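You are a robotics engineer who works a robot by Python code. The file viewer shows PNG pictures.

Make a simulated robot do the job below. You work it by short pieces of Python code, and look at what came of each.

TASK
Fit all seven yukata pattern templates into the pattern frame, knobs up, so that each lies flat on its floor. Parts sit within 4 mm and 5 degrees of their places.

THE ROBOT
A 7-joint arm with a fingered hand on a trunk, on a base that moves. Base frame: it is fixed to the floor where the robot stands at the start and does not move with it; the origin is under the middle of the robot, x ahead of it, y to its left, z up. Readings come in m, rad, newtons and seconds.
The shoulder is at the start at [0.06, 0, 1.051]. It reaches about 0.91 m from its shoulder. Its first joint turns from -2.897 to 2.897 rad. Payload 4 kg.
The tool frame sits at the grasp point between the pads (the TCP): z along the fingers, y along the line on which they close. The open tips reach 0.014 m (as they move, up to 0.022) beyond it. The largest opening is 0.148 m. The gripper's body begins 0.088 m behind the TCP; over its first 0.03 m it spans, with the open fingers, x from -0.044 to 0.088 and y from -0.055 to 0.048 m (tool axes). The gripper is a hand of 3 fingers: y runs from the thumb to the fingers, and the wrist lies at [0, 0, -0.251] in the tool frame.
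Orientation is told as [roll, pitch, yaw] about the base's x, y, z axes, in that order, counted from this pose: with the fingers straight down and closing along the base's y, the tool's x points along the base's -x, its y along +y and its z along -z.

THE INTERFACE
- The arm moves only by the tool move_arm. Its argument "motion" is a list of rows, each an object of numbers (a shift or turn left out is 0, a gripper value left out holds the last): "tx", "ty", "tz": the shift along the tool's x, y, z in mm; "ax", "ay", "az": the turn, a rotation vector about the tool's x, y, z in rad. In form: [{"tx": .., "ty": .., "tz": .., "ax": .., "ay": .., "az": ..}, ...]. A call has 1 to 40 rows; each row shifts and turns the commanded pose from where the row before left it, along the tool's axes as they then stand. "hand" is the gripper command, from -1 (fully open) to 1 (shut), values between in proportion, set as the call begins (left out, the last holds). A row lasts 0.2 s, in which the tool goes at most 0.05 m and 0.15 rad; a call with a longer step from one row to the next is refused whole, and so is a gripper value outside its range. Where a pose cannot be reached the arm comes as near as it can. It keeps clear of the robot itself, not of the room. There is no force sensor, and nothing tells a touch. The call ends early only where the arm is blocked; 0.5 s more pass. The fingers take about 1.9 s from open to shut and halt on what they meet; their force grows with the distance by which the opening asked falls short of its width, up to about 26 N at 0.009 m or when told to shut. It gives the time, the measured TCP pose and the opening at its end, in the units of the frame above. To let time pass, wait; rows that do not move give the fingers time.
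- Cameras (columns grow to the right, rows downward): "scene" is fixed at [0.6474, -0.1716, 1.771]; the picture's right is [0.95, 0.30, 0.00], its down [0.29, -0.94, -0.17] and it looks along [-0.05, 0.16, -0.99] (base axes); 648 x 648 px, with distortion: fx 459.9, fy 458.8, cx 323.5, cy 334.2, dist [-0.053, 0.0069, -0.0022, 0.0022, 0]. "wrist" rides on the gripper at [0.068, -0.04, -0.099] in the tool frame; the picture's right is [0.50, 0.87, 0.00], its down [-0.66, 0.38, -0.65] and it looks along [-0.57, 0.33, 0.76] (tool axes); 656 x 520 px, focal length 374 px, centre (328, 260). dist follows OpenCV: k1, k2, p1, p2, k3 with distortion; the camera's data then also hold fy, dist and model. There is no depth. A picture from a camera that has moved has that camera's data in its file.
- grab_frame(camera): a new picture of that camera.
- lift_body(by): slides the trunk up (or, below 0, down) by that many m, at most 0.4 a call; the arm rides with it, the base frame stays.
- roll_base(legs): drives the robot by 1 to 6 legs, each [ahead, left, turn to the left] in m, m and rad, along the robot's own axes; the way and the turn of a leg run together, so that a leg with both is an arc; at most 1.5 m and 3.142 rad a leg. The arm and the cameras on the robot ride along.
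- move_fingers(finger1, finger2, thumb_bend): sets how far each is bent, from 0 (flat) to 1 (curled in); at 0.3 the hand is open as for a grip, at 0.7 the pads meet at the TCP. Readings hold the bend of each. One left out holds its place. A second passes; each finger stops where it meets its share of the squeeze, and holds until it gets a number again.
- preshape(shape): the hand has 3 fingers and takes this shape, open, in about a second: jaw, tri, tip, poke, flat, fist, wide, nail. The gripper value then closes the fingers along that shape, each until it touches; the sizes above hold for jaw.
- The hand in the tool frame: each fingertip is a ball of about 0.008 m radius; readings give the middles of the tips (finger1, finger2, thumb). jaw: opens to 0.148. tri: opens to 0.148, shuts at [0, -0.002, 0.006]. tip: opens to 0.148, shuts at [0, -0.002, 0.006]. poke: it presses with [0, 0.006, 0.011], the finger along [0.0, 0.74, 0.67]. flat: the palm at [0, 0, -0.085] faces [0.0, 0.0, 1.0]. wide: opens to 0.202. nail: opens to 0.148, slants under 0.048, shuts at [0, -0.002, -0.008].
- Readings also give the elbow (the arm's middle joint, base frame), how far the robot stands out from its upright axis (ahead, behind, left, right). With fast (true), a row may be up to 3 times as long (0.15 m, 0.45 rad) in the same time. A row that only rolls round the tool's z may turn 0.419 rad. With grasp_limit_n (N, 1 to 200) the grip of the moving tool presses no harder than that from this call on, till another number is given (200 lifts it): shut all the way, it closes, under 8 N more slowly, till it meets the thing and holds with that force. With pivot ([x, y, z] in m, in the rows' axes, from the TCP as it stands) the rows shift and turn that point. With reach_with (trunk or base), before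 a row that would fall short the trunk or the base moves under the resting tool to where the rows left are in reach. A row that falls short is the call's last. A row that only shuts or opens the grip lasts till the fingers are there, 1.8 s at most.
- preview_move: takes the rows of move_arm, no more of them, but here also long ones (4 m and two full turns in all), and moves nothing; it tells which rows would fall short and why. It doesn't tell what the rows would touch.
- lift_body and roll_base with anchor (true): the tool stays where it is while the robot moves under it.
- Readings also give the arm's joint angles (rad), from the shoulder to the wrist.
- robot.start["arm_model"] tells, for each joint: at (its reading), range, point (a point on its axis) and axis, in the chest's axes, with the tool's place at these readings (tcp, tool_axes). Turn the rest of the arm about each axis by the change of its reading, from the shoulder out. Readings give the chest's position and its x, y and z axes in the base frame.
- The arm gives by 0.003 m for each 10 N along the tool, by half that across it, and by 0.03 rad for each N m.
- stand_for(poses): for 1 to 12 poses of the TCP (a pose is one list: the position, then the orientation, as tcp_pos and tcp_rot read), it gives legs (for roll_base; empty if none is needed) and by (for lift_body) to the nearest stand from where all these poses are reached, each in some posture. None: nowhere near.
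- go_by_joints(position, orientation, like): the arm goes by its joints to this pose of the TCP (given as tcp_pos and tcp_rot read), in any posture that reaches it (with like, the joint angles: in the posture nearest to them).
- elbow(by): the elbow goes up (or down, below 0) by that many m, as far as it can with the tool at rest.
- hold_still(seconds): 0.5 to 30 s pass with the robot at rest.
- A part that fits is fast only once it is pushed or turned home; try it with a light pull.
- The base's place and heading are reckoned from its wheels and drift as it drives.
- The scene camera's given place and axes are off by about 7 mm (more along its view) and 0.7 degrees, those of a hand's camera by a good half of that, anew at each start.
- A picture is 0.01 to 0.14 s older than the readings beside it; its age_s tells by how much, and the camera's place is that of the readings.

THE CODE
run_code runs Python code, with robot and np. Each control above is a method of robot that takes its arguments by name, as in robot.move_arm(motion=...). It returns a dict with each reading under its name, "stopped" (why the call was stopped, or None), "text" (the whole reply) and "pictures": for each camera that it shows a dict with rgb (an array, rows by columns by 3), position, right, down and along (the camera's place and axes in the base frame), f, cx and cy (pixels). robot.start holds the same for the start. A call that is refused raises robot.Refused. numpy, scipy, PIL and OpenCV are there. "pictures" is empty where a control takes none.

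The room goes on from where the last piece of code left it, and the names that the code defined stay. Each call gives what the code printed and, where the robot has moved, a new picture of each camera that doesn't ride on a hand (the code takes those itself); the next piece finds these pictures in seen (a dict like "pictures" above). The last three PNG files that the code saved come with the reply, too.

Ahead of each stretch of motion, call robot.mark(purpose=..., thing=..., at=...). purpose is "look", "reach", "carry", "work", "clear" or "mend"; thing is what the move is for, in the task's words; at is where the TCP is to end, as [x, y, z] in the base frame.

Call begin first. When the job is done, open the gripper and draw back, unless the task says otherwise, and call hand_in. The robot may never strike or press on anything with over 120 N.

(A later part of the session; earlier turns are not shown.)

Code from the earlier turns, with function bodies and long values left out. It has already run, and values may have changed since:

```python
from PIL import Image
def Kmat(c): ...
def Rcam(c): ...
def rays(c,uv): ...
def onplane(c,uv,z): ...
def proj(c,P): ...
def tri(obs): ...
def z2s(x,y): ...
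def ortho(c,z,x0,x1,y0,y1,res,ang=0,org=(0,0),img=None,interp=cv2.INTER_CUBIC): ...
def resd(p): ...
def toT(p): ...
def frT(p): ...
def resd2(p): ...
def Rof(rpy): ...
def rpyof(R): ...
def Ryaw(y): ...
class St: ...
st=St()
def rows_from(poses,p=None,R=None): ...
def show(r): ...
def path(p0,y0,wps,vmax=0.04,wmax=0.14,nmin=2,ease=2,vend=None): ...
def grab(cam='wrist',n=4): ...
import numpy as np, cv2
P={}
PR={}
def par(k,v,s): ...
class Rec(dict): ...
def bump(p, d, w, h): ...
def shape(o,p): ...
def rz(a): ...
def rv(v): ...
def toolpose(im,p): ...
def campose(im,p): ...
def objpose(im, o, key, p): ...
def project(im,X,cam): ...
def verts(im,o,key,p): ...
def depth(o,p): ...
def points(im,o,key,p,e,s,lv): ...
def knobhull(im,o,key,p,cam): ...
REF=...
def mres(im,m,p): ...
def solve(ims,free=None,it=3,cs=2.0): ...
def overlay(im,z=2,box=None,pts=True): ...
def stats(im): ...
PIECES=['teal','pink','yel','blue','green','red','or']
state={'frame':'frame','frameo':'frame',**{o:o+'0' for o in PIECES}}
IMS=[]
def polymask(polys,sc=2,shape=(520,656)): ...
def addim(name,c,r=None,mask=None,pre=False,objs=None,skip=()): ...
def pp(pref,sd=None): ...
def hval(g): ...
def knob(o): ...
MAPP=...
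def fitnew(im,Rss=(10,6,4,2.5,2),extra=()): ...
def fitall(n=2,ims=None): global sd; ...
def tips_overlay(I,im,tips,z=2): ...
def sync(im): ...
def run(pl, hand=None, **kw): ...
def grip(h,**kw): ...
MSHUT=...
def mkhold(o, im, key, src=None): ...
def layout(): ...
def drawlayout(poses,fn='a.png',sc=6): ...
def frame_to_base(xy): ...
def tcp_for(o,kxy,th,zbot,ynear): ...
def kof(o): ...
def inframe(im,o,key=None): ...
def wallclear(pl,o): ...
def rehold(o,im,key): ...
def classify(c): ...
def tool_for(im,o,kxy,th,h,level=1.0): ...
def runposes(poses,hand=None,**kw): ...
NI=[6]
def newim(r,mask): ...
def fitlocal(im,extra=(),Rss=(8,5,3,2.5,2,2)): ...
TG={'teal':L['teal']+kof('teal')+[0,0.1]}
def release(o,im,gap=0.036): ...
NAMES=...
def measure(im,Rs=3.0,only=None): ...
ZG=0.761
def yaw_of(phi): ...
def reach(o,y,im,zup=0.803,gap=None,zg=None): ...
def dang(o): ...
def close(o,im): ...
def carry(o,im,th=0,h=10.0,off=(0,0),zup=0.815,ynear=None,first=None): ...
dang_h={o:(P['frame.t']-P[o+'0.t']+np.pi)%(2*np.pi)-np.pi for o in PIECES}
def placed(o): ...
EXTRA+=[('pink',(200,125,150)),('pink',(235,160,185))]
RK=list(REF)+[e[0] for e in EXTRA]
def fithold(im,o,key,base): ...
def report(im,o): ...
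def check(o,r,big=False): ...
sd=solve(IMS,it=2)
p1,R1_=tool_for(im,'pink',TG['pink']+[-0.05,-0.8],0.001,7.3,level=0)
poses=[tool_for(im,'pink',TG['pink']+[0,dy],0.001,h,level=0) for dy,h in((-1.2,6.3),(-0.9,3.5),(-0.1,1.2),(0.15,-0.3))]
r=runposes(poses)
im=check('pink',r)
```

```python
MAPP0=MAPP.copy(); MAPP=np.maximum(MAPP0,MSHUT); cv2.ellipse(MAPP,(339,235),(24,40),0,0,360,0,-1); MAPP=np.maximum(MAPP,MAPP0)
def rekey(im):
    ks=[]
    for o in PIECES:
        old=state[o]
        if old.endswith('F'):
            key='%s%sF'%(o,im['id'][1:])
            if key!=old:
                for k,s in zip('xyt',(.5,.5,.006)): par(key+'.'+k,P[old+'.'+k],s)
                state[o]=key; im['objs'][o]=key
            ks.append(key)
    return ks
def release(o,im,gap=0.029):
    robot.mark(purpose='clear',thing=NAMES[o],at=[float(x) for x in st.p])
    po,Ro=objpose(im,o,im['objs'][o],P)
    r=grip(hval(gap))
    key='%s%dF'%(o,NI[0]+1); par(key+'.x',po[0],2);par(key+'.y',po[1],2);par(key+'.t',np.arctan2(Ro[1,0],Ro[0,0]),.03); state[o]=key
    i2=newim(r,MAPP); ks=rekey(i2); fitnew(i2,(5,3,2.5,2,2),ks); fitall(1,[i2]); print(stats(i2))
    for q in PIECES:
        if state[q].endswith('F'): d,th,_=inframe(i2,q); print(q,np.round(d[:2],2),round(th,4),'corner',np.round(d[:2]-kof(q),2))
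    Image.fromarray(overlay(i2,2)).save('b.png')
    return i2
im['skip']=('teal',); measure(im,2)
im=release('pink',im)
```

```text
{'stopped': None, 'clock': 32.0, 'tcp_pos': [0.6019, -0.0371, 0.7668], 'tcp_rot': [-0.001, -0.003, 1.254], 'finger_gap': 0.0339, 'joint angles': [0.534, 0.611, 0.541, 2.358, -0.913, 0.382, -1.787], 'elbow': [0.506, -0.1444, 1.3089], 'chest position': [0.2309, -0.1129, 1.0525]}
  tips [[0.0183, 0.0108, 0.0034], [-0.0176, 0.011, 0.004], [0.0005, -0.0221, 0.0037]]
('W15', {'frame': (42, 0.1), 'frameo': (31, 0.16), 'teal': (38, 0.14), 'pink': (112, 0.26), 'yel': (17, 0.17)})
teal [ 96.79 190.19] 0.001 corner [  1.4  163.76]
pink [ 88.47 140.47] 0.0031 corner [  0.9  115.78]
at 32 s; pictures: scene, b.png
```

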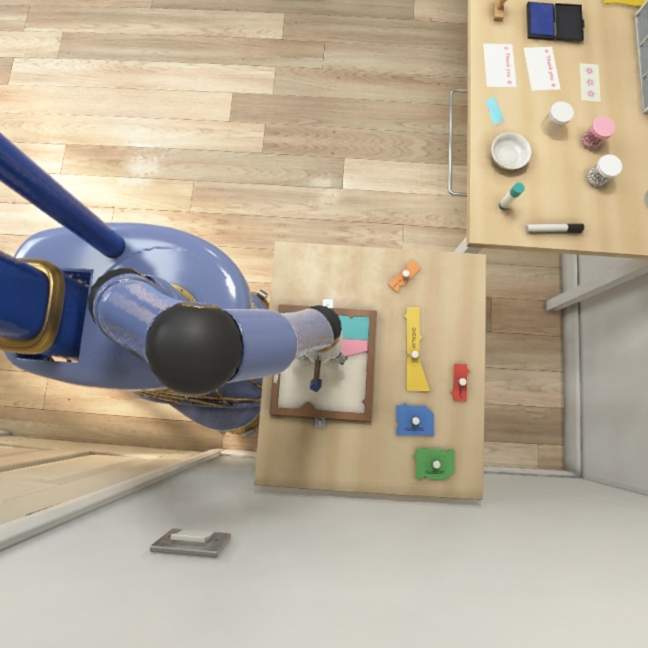

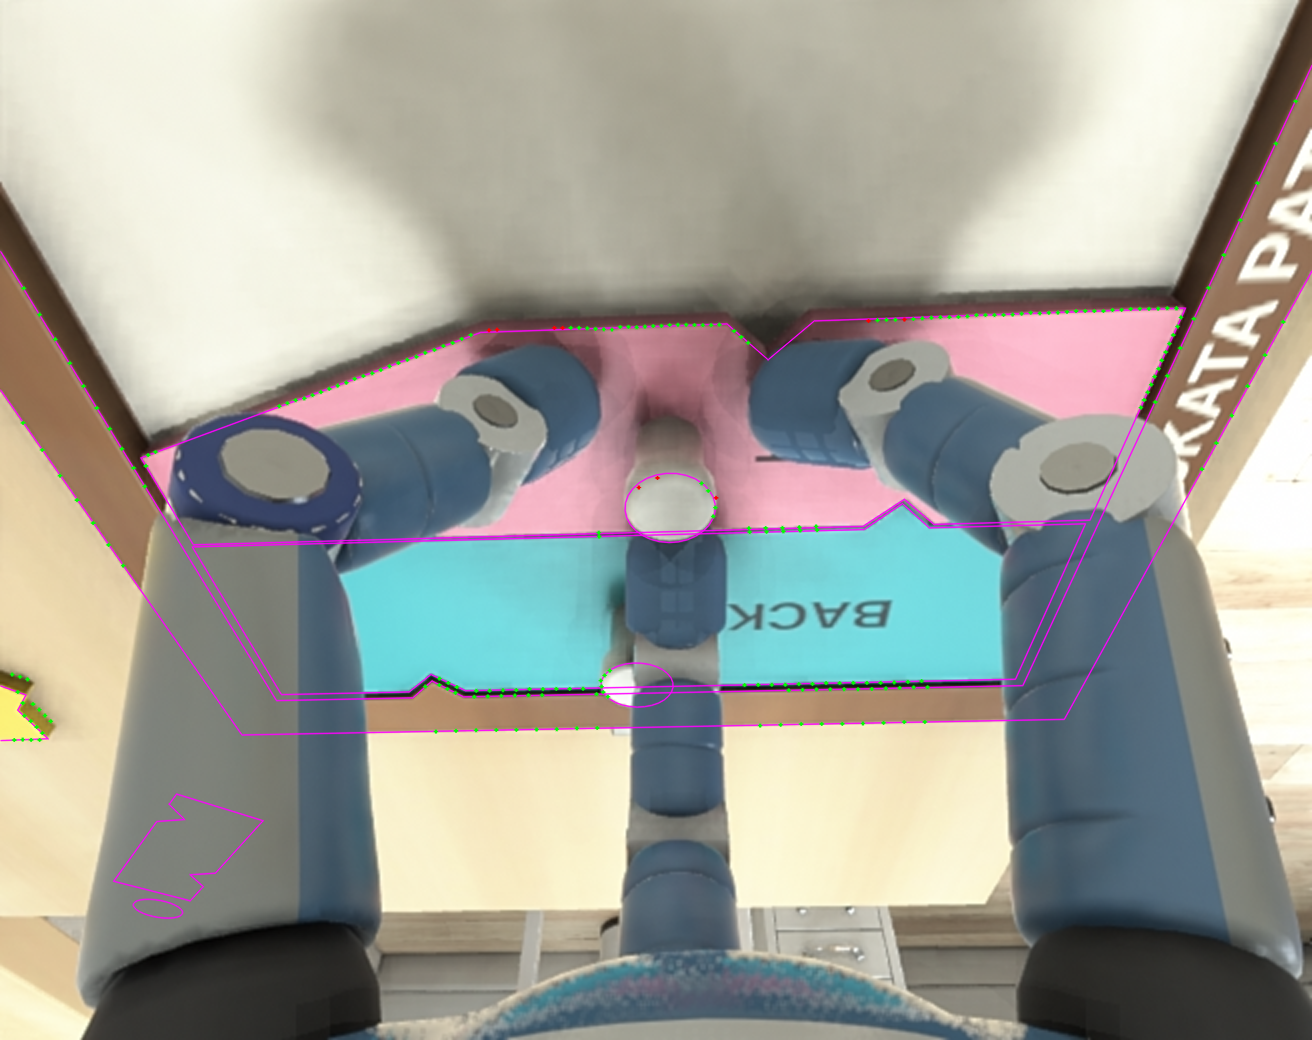

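```python
im=reach('yel',yaw_of(90)-dang_h['yel'],im)
print(st.last['fingertips'])
```

```text
15 every row is in reach
{'stopped': None, 'clock': 35.5, 'tcp_pos': [0.8068, 0.0098, 0.7605], 'tcp_rot': [-0.003, 0.0, -0.256], 'finger_gap': 0.0294, 'joint angles': [0.243, 0.934, 0.314, 1.517, -0.375, 0.75, -0.848], 'elbow': [0.5808, -0.09, 1.2244], 'chest position': [0.2309, -0.1129, 1.0526]}
  cmd [0.8064 0.0091 0.761 ] -0.2545 err mm [ 0.4  0.7 -0.5] rot err [-0.0029  0.0008 -0.0015]
('W16', {'yel': (159, 0.18), 'blue': (73, 0.21), 'red': (82, 0.19)})
knob-tcp [-0.42  0.11 -1.03]
yel.W=191.07(0.34) yel.H=29.21(0.12) yel.a=21.63(0.12) yel.b=113.51(0.25) yel.e=52.78(0.37) yel.k=120.01(1.6) yel.c=69.71(0.56) yel.kx=111.58(0.3) yel.ky=15.37(0.17) yel0.x=806.53(0.32) yel0.y=9.28(0.36) yel0.t=-1.3016(0.0016) W16.x=0.22(0.29) W16.y=-0.30(0.3) W16.z=-0.45(0.21) W16.a=-0.0005(0.001) W16.b=-0.0002(0.001) W16.c=0.0006(0.00091)
[[0.0193, 0.0109, 0.0058], [-0.0205, 0.0111, 0.0064], [0.0, -0.0225, 0.0062]]
at 36 s; pictures: scene, b.png
```

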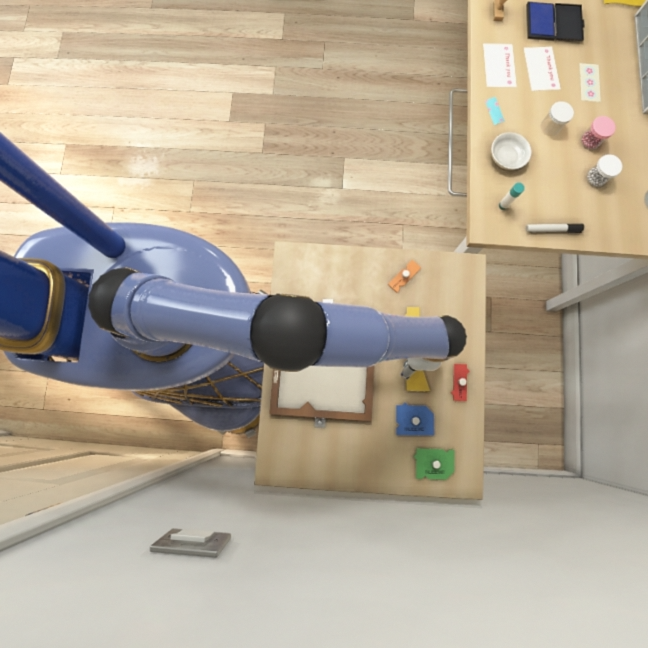

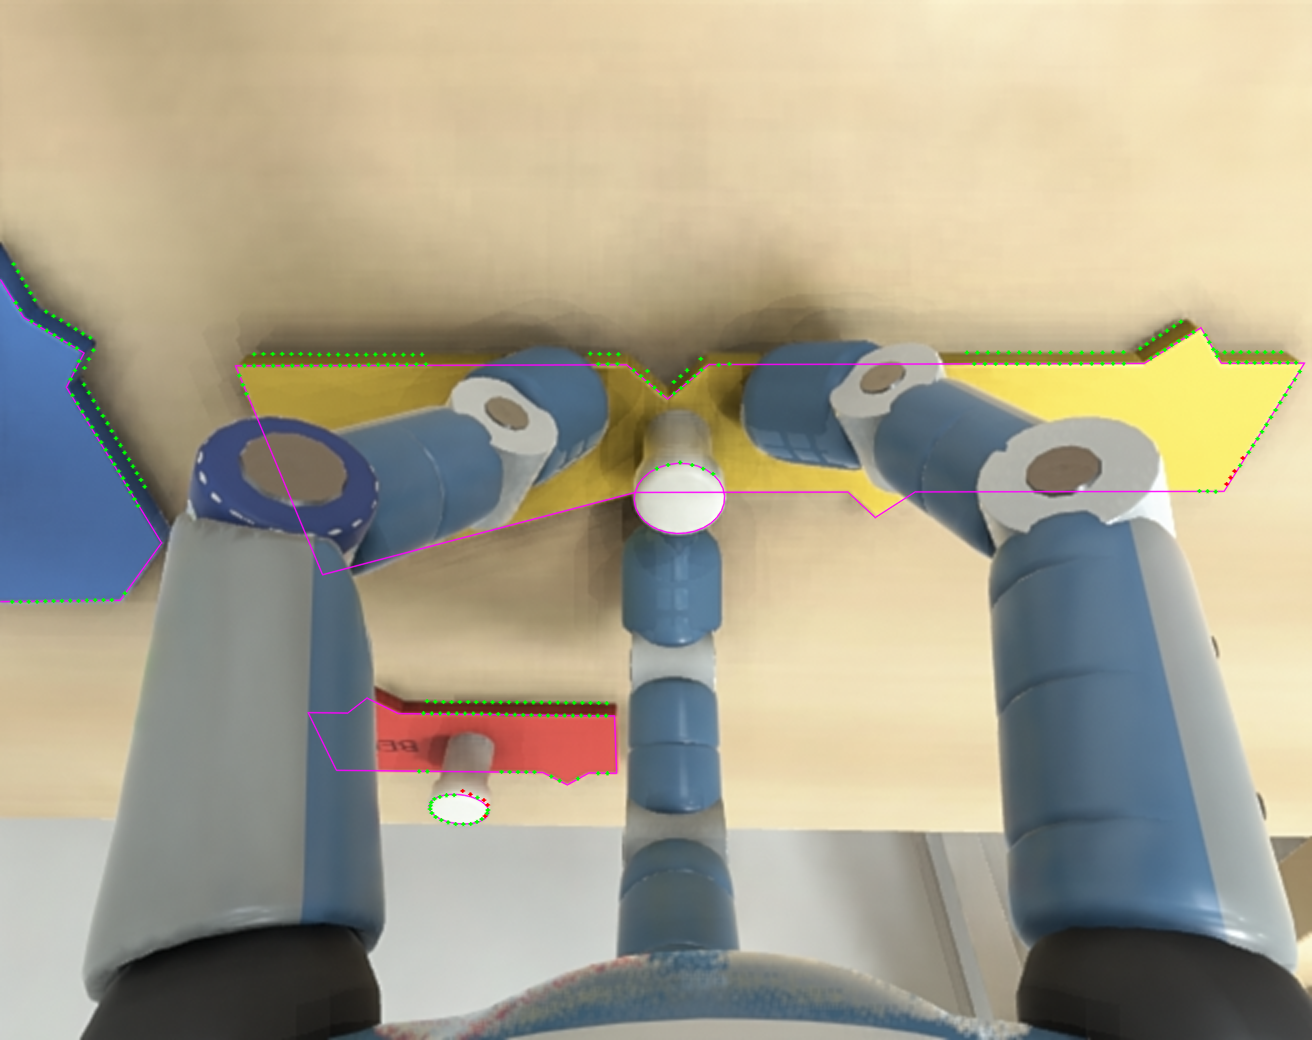

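```python
def close(o,im):
    sync(im); g=knob(o); g[2]=ZG
    if np.linalg.norm(g-st.p)>0.002:
        r=runposes([(g,st.R)]*6,hand=1,grasp_limit_n=12)
    else: r=grip(1,grasp_limit_n=12)
    i2=newim(r,MSHUT); key='%s%dH'%(o,NI[0]); mkhold(o,i2,key)
    base={k:P[key+'.'+k] for k in 'xyztab'}; base['x']=.4; base['y']=-.3
    i2['skip']=(o,); fitnew(i2,(4,2.5,2)); i2['skip']=()
    fithold(i2,o,key,base); fitall(2,[i2]); print(stats(i2)); pp([o,key,i2['id']],sd)
    po,Ro=objpose(i2,o,key,P); print('lifted by',po[2]-P['zt']-P['pt'],'tilt',Ro[:2,2])
    Image.fromarray(overlay(i2,2)).save('b.png')
    return i2
im=close('yel',im)
```

```text
{'stopped': None, 'clock': 36.4, 'tcp_pos': [0.8068, 0.0095, 0.7608], 'tcp_rot': [-0.003, 0.0, -0.256], 'finger_gap': 0.0101, 'joint angles': [0.243, 0.932, 0.314, 1.518, -0.375, 0.749, -0.848], 'elbow': [0.5805, -0.0888, 1.2255], 'chest position': [0.231, -0.1129, 1.0526]}
  tips [[0.0129, 0.0084, 0.0062], [-0.0115, 0.0069, 0.006], [0.0001, -0.0119, 0.0066]]
('W17', {'yel': (217, 0.15), 'blue': (91, 0.18), 'red': (82, 0.19)})
yel.W=191.27(0.33) yel.H=29.15(0.1) yel.a=21.68(0.1) yel.b=113.65(0.24) yel.e=52.82(0.37) yel.k=119.96(1.6) yel.c=69.81(0.56) yel.kx=111.78(0.3) yel.ky=15.38(0.17) W17.x=0.06(0.31) W17.y=-0.23(0.29) W17.z=-0.26(0.26) W17.a=-0.0002(0.001) W17.b=0.0004(0.0011) W17.c=0.0002(0.001) yel17H.x=-0.44(0.27) yel17H.y=0.37(0.29) yel17H.z=-20.74(0.41) yel17H.t=-1.0469(0.002) yel17H.a=0.0040(0.0028) yel17H.b=-0.0011(0.0051)
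lifted by 0.24541362382288057 tilt [-0.00265759 -0.00083083]
at 36 s; pictures: scene, b.png
```

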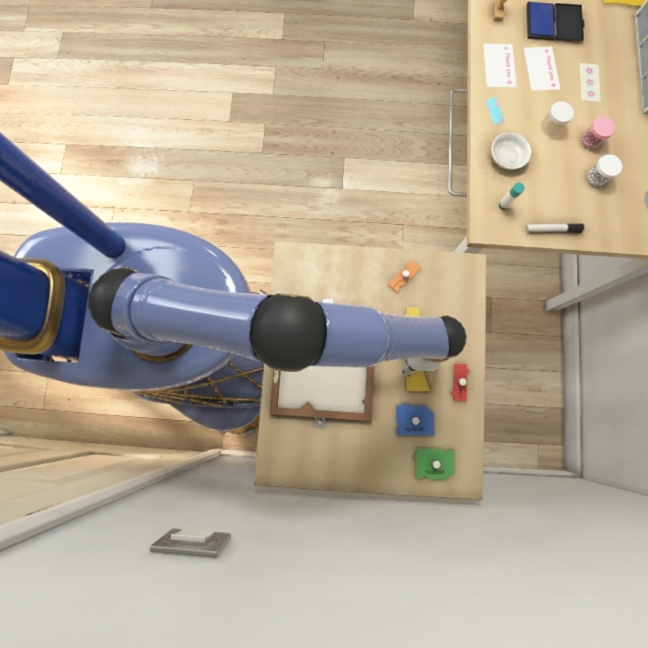

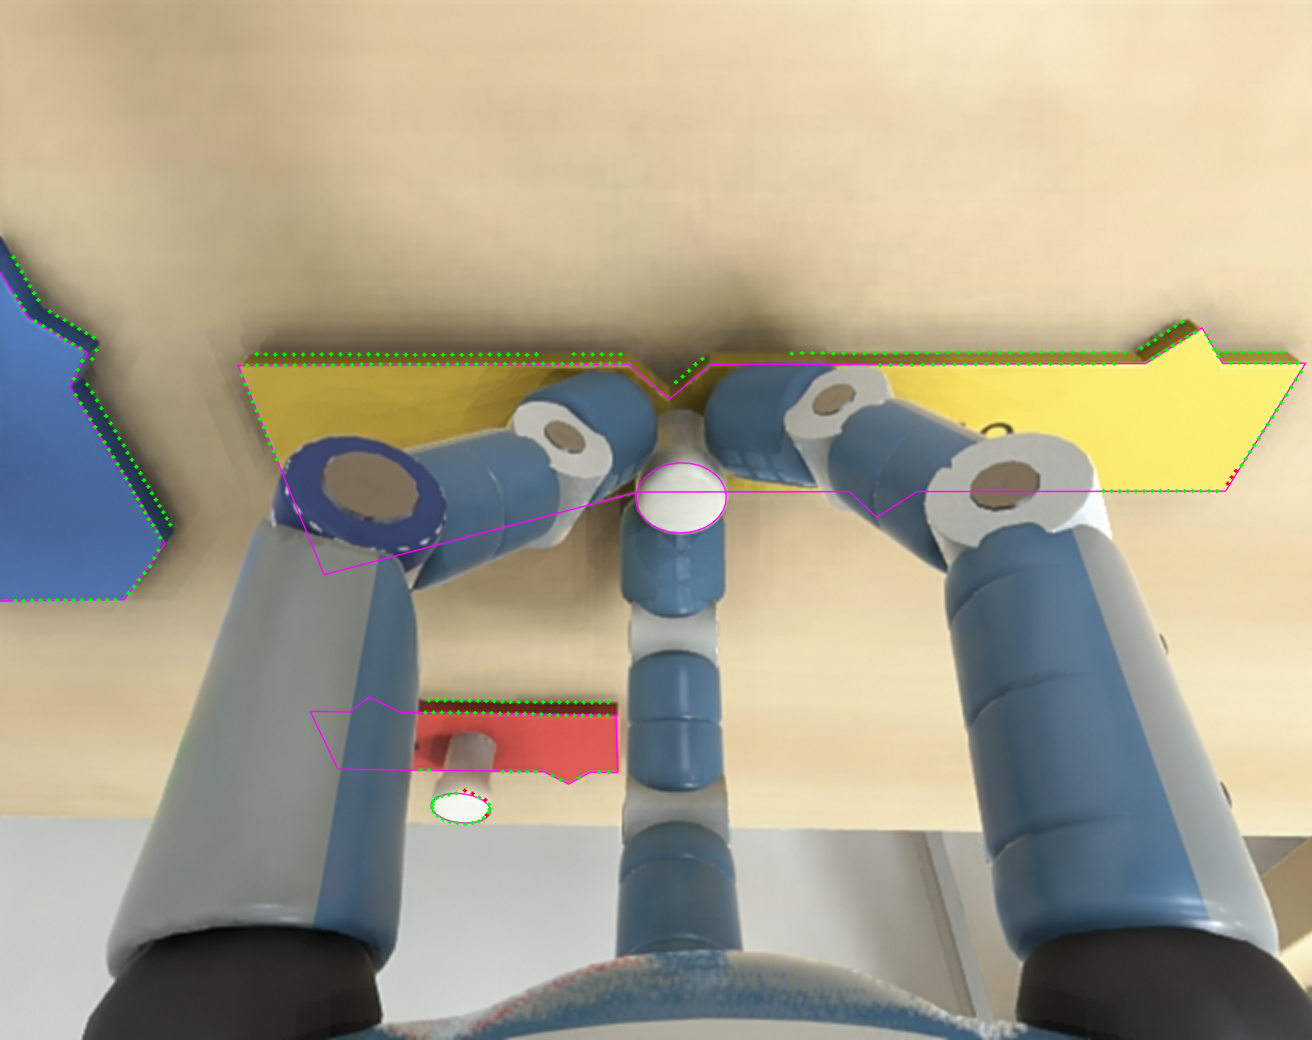

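```python
def carry(o,im,th=0,h=9.5,off=(0,0),zup=0.815,ynear=None):
    sync(im); p0=st.p.copy(); y0=st.y
    tp,ty=tcp_for(o,TG[o]+off,th,P['zt']+P['zf']+h,y0+dang_h[o] if ynear is None else ynear)
    dv=tp-p0; dv[2]=0; D=np.linalg.norm(dv); u=dv/D; a=min(0.03,D*.2)
    up=lambda p,z:np.array([p[0],p[1],z])
    wps=[(up(p0,p0[2]+0.028),y0),(up(p0+u*a,zup),y0+(ty-y0)*.1),(up(tp-u*a*.6,zup),y0+(ty-y0)*.96),(up(tp,tp[2]+0.024),ty),(tp,ty)]
    pl=[(p0+[0,0,0.0003],y0)]+path(p0,y0,wps,vmax=0.024,wmax=0.14,ease=3)
    pv=robot.preview_move(motion=rows_from([(p,Ryaw(yy)) for p,yy in pl])); print(len(pl),pv['text'].split('\n')[0],'wall',wallclear(pl,o))
    assert 'every row' in pv['text'],pv['text']
    robot.mark(purpose='carry',thing=NAMES[o],at=[float(tp[0]),float(tp[1]),float(tp[2]-h/1000)])
    r=run(pl)
    return check(o,r,big=True)
print(np.round(placed('pink'),2))
TG['yel']=np.array([(P['frame.W']-P['yel.W'])/2,placed('pink')[[0,4],1].mean()-0.65-P['yel.H']])+kof('yel'); print(TG)
im=carry('yel',im,off=(0,-1.0))
```

```text
[[  0.92 115.47]
 [ 63.13 115.68]
 [ 70.45 122.83]
 [ 77.82 115.73]
 [120.17 115.87]
 [191.75 140.15]
 [191.67 163.3 ]
 [ 47.93 162.83]
 [ 40.61 155.68]
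 [ 33.25 162.78]
 [  0.77 162.67]]
{'teal': array([ 96.26430532, 189.71086893]), 'pink': array([ 88.69153052, 139.54573915]), 'yel': array([112.54075753, 101.25679412])}
19 every row is in reach wall 0.21046622777260474
{'stopped': None, 'clock': 40.6, 'tcp_pos': [0.6368, -0.0679, 0.7781], 'tcp_rot': [0.006, 0.002, 1.283], 'finger_gap': 0.01, 'joint angles': [0.696, 0.648, 0.625, 2.25, -0.836, 0.496, -2.014], 'elbow': [0.5013, -0.1815, 1.3037], 'chest position': [0.231, -0.1129, 1.0523]}
  cmd [ 0.6368 -0.0687  0.7781] 1.2843 err mm [-0.   0.8  0. ] rot err [-0.0002  0.0063 -0.0013]
('W18', {'frame': (46, 0.11), 'frameo': (49, 0.12), 'teal': (63, 0.14), 'pink': (56, 0.97), 'yel': (136, 0.2)})
now [112.21 102.27  10.13] ang 0.0031 tilt [-0.0063  0.0068] target [112.54 101.26]
W18.x=-0.11 W18.y=1.13 W18.z=-0.56 W18.a=-0.0013 W18.b=-0.0007 W18.c=0.0000 yel18H.x=-0.58 yel18H.y=1.03 yel18H.z=-19.75 yel18H.t=-1.0428 yel18H.a=-0.0146 yel18H.b=-0.0006
at 41 s; pictures: scene, b.png, w.png
```

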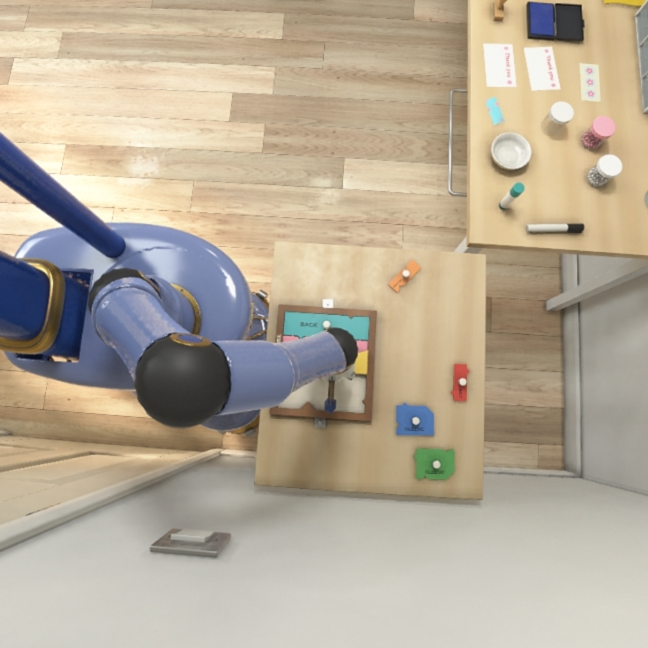

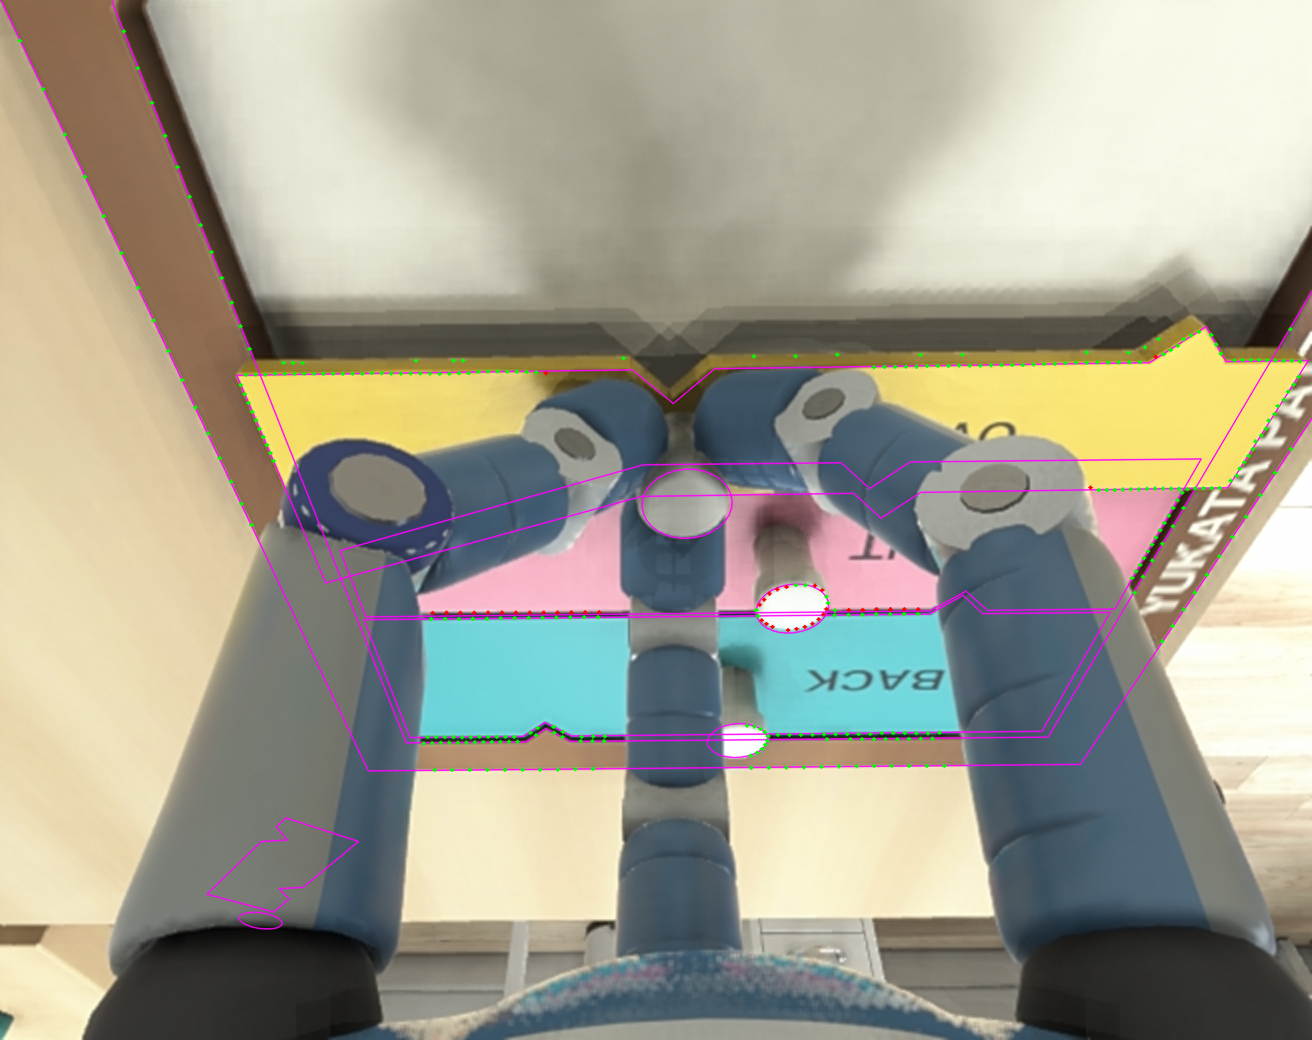

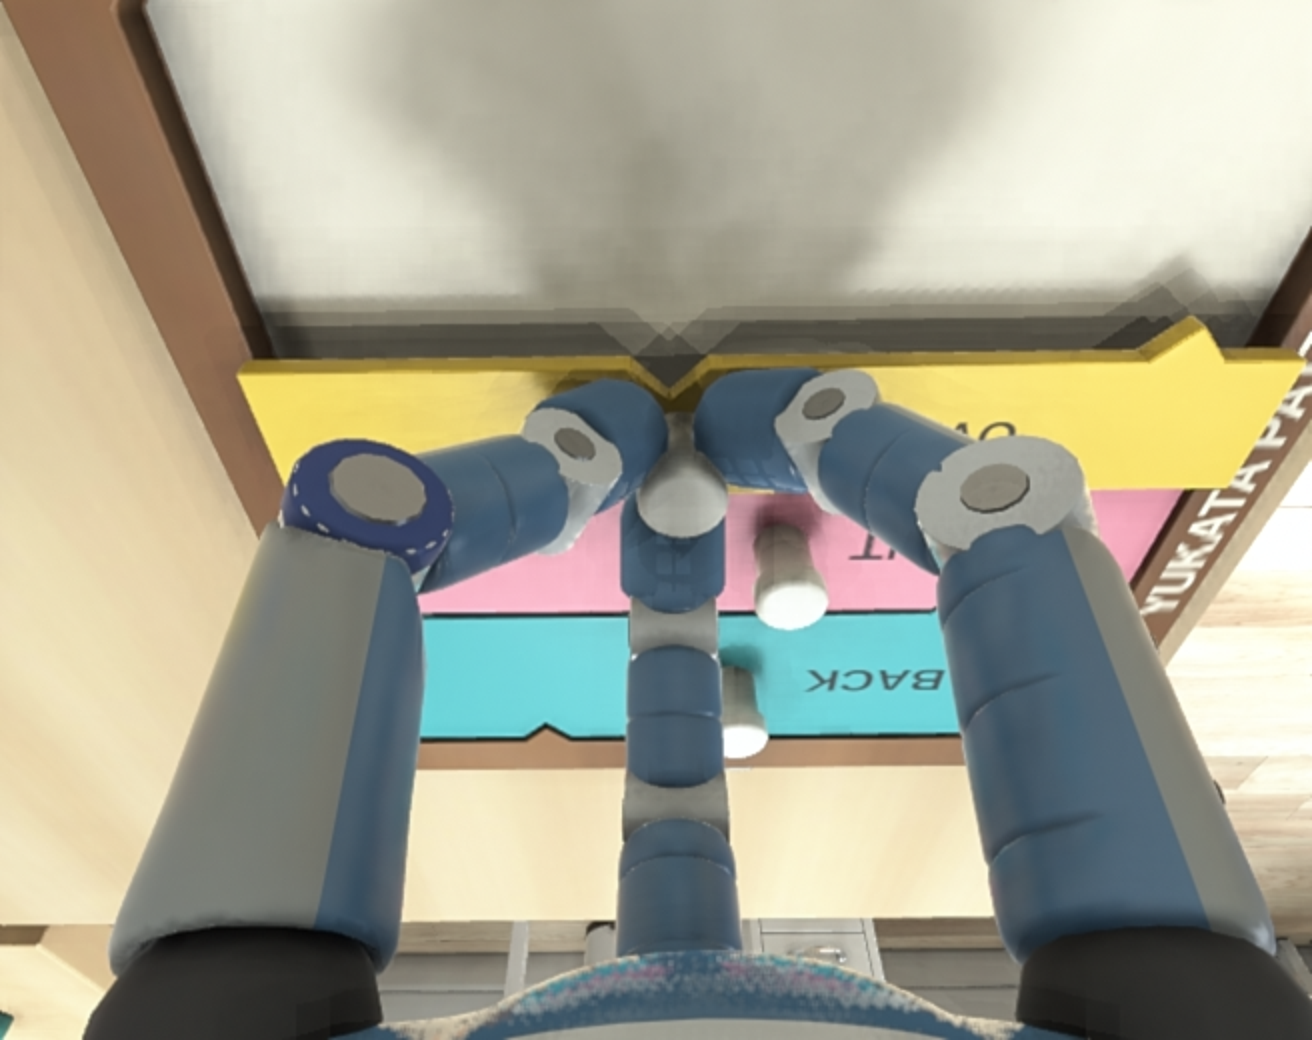

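```python
def showplaced(im):
    for q in PIECES:
        if im['objs'][q].endswith('F'): d,th,_=inframe(im,q); print(q,np.round(d[:2],2),round(th,4),'corner',np.round(d[:2]-kof(q),2))
ks=rekey(im); fitnew(im,(3,2.5,2,2),ks+[state['yel']]); fitall(2,[im]); report(im,'yel'); showplaced(im)
def check(o,r,big=False):
    im=newim(r,MSHUT); key='%s%dH'%(o,NI[0]); base={k:P[state[o]+'.'+k] for k in 'xyztab'}; rehold(o,im,key)
    im['skip']=(o,); fitnew(im,(6,4,2.5)); ks=rekey(im); fitnew(im,(3,2.5,2),ks); im['skip']=()
    fithold(im,o,key,base); fitnew(im,(2,2),[key]+ks)
    if big: fitall(2,[im])
    report(im,o); showplaced(im); Image.fromarray(im['c']['rgb']).resize((1312,1040),Image.BICUBIC).save('w.png')
    return im
print(np.round(placed('pink'),2))
```

```text
('W18', {'frame': (48, 0.09), 'frameo': (49, 0.09), 'teal': (64, 0.2), 'pink': (56, 0.14), 'yel': (136, 0.2)})
now [112.15 102.09  10.13] ang 0.0029 tilt [-0.0067  0.0064] target [112.54 101.26]
W18.x=-0.12 W18.y=0.93 W18.z=-0.51 W18.a=-0.0007 W18.b=-0.0010 W18.c=-0.0001 yel18H.x=-0.52 yel18H.y=1.09 yel18H.z=-19.73 yel18H.t=-1.0428 yel18H.a=-0.0147 yel18H.b=-0.0004
teal [ 96.67 190.2 ] 0.0006 corner [  1.27 163.76]
pink [ 88.31 139.13] -0.0003 corner [  0.73 114.4 ]
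[[  0.72 114.43]
 [ 62.96 114.41]
 [ 70.31 121.53]
 [ 77.65 114.4 ]
 [120.01 114.39]
 [191.69 138.41]
 [191.69 161.57]
 [ 47.92 161.61]
 [ 40.58 154.49]
 [ 33.24 161.62]
 [  0.74 161.63]]
at 41 s; pictures: b.png
```

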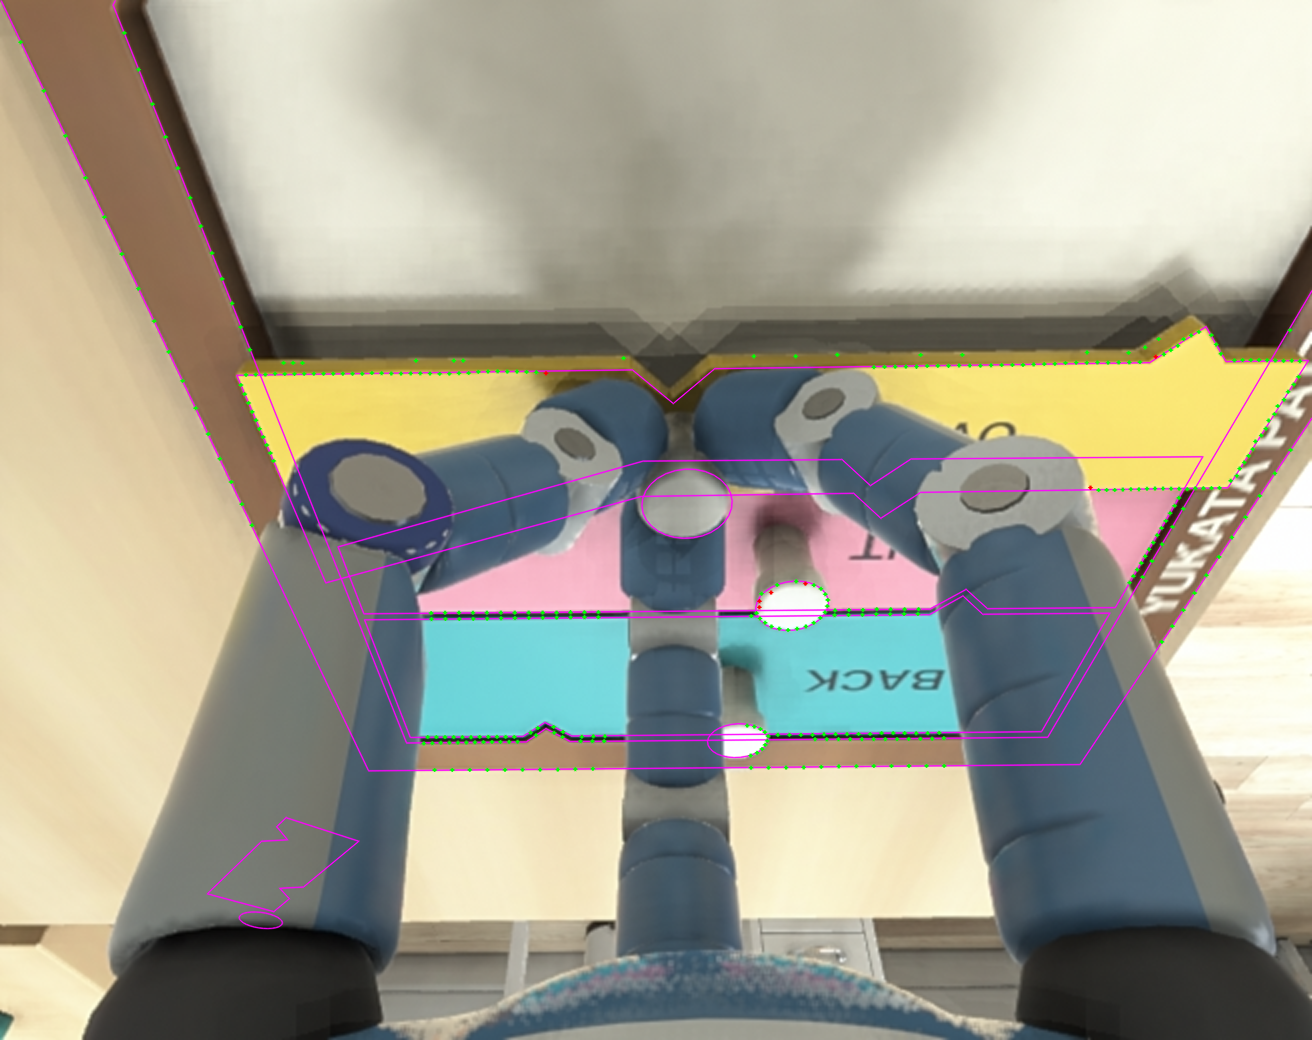

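```python
sync(im)
TG['yel']=np.array([(P['frame.W']-P['yel.W'])/2+P['yel.kx'],101.7])
p1,R1_=tool_for(im,'yel',[TG['yel'][0],99.3],0.0,7.5,level=0.5)
r=runposes([(p1+[0,0,0.0015],R1_),(p1,R1_)])
im=check('yel',r)
```

```text
{'stopped': None, 'clock': 41.4, 'tcp_pos': [0.6378, -0.0709, 0.7747], 'tcp_rot': [0.006, 0.002, 1.283], 'finger_gap': 0.01, 'joint angles': [0.695, 0.656, 0.614, 2.246, -0.846, 0.489, -2.014], 'elbow': [0.5036, -0.1812, 1.3015], 'chest position': [0.2311, -0.1129, 1.0523]}
  cmd [ 0.638  -0.0698  0.7749] err mm [-0.2 -1.1 -0.2] rot err [-0.0017 -0.0039  0.003 ]
('W19', {'frame': (51, 0.07), 'frameo': (47, 0.07), 'teal': (64, 0.27), 'pink': (58, 0.12), 'yel': (132, 0.25)})
now [112.44  98.61   6.83] ang 0.0057 tilt [-0.0018  0.0108] target [112.6 101.7]
W19.x=-0.28 W19.y=0.20 W19.z=-0.24 W19.a=-0.0010 W19.b=0.0001 W19.c=-0.0006 yel19H.x=-0.37 yel19H.y=0.83 yel19H.z=-19.81 yel19H.t=-1.0394 yel19H.a=-0.0120 yel19H.b=0.0062
teal [ 96.61 190.06] 0.0015 corner [  1.21 163.63]
pink [ 88.26 138.89] -0.0003 corner [  0.69 114.16]
at 41 s; pictures: scene, b.png, w.png
```

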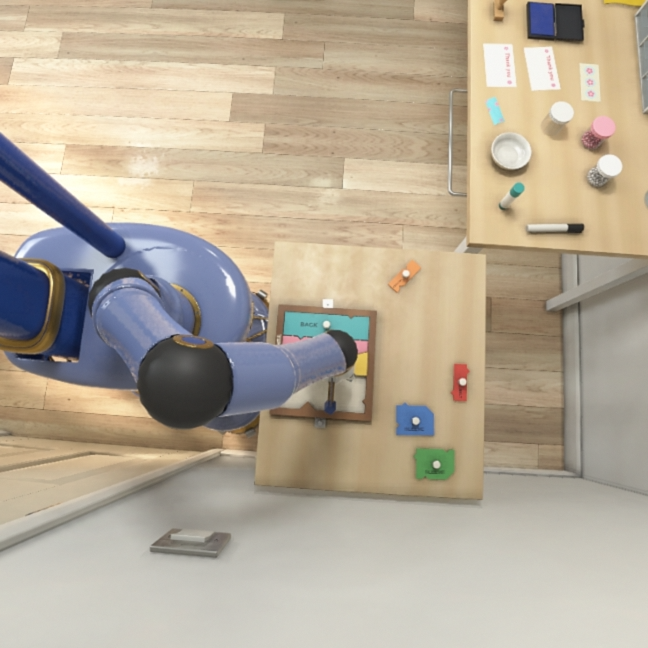

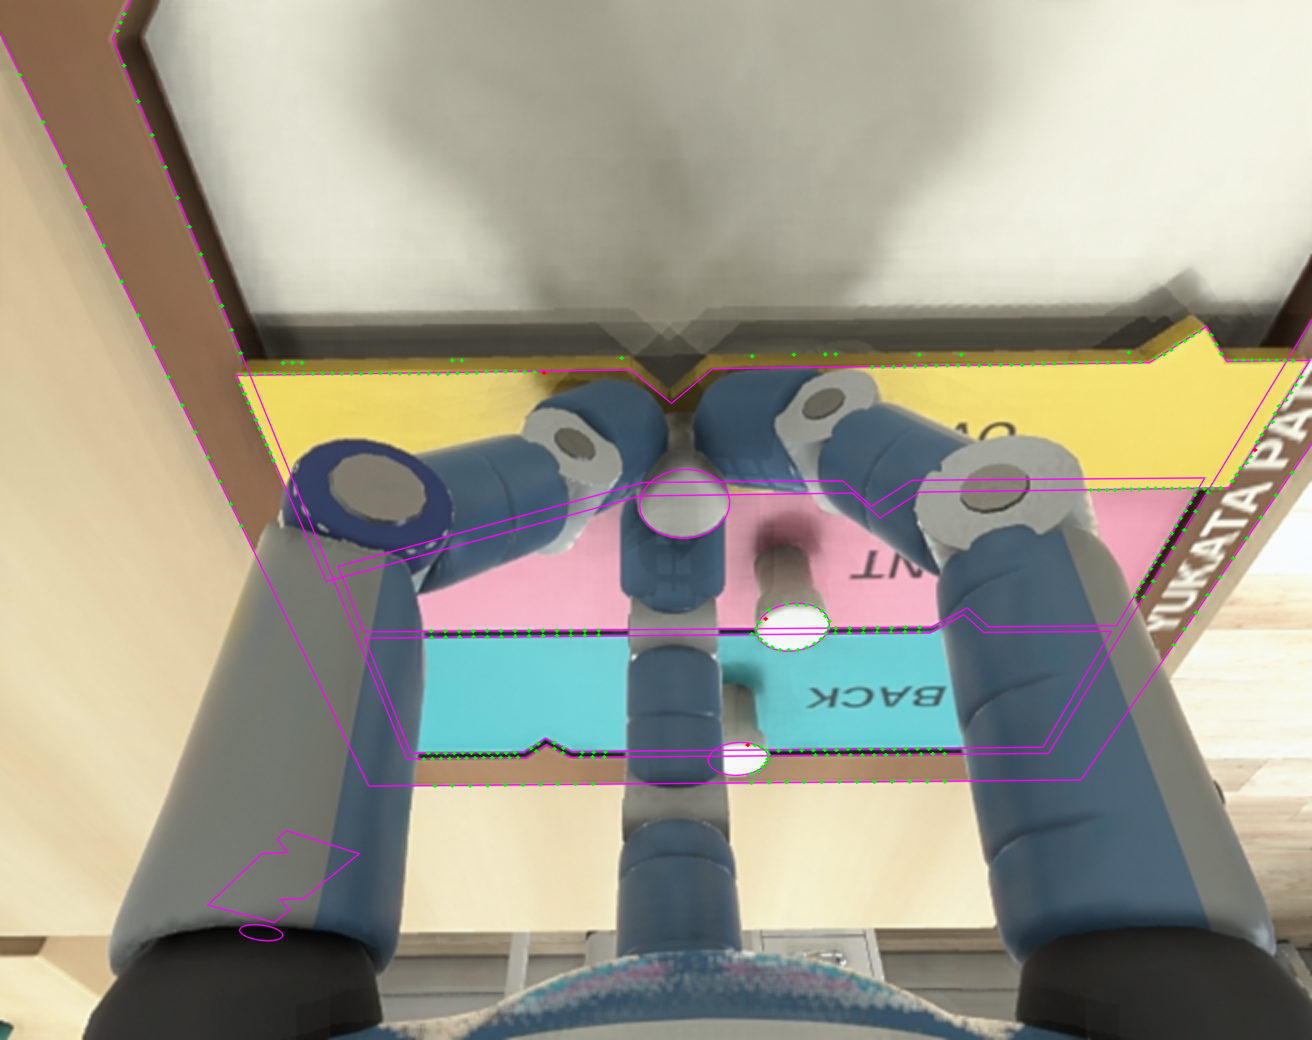

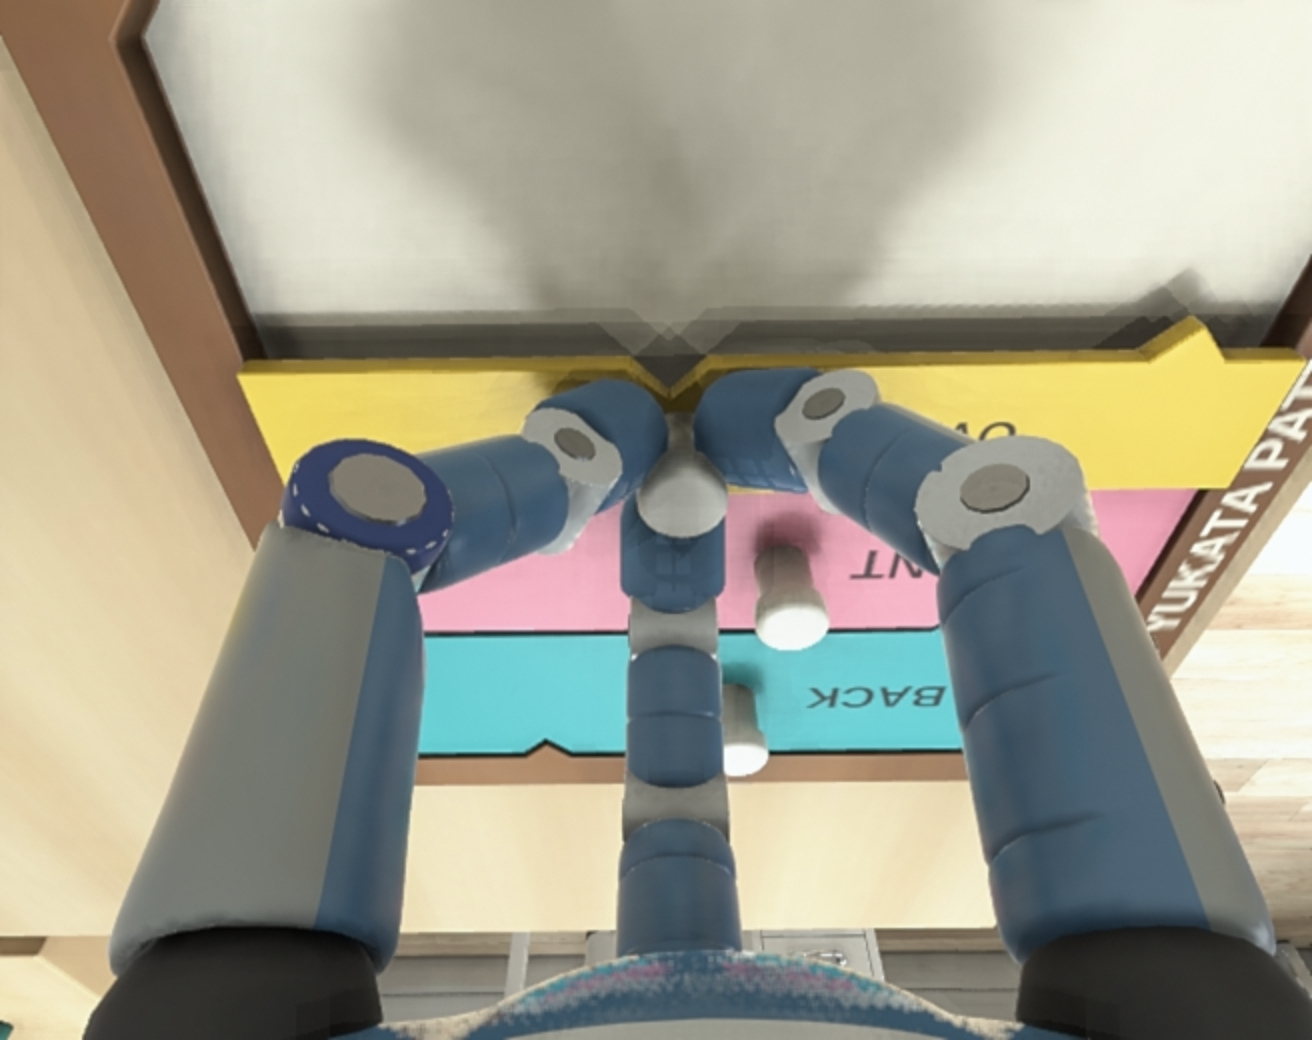

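```python
sync(im)
poses=[tool_for(im,'yel',[TG['yel'][0],y],0.002,h,level=0) for y,h in((98.7,5.0),(98.8,2.5),(99.6,1.2),(100.8,0.7),(101.6,0.3),(101.6,-0.1))]
r=runposes(poses)
im=check('yel',r)
```

```text
{'stopped': None, 'clock': 42.8, 'tcp_pos': [0.6377, -0.0681, 0.7684], 'tcp_rot': [0.007, -0.002, 1.277], 'finger_gap': 0.0099, 'joint angles': [0.677, 0.67, 0.597, 2.244, -0.859, 0.473, -1.993], 'elbow': [0.509, -0.1783, 1.2956], 'chest position': [0.231, -0.1129, 1.0523]}
  cmd [ 0.6371 -0.0676  0.7674] err mm [ 0.6 -0.5  1. ] rot err [ 0.0046  0.0007 -0.0016]
('W20', {'frame': (55, 0.09), 'frameo': (44, 0.1), 'teal': (65, 0.21), 'pink': (61, 0.09), 'yel': (174, 0.21)})
now [113.35 101.01   0.37] ang 0.004 tilt [0.0047 0.0018] target [112.6 101.7]
W20.x=-0.09 W20.y=-0.00 W20.z=-0.10 W20.a=-0.0002 W20.b=0.0001 W20.c=0.0001 yel20H.x=-0.24 yel20H.y=0.38 yel20H.z=-20.11 yel20H.t=-1.0352 yel20H.a=-0.0049 yel20H.b=0.0061
teal [ 96.66 190.2 ] 0.0008 corner [  1.26 163.77]
pink [ 88.73 139.56] 0.0017 corner [  1.15 114.83]
at 43 s; pictures: scene, b.png, w.png
```

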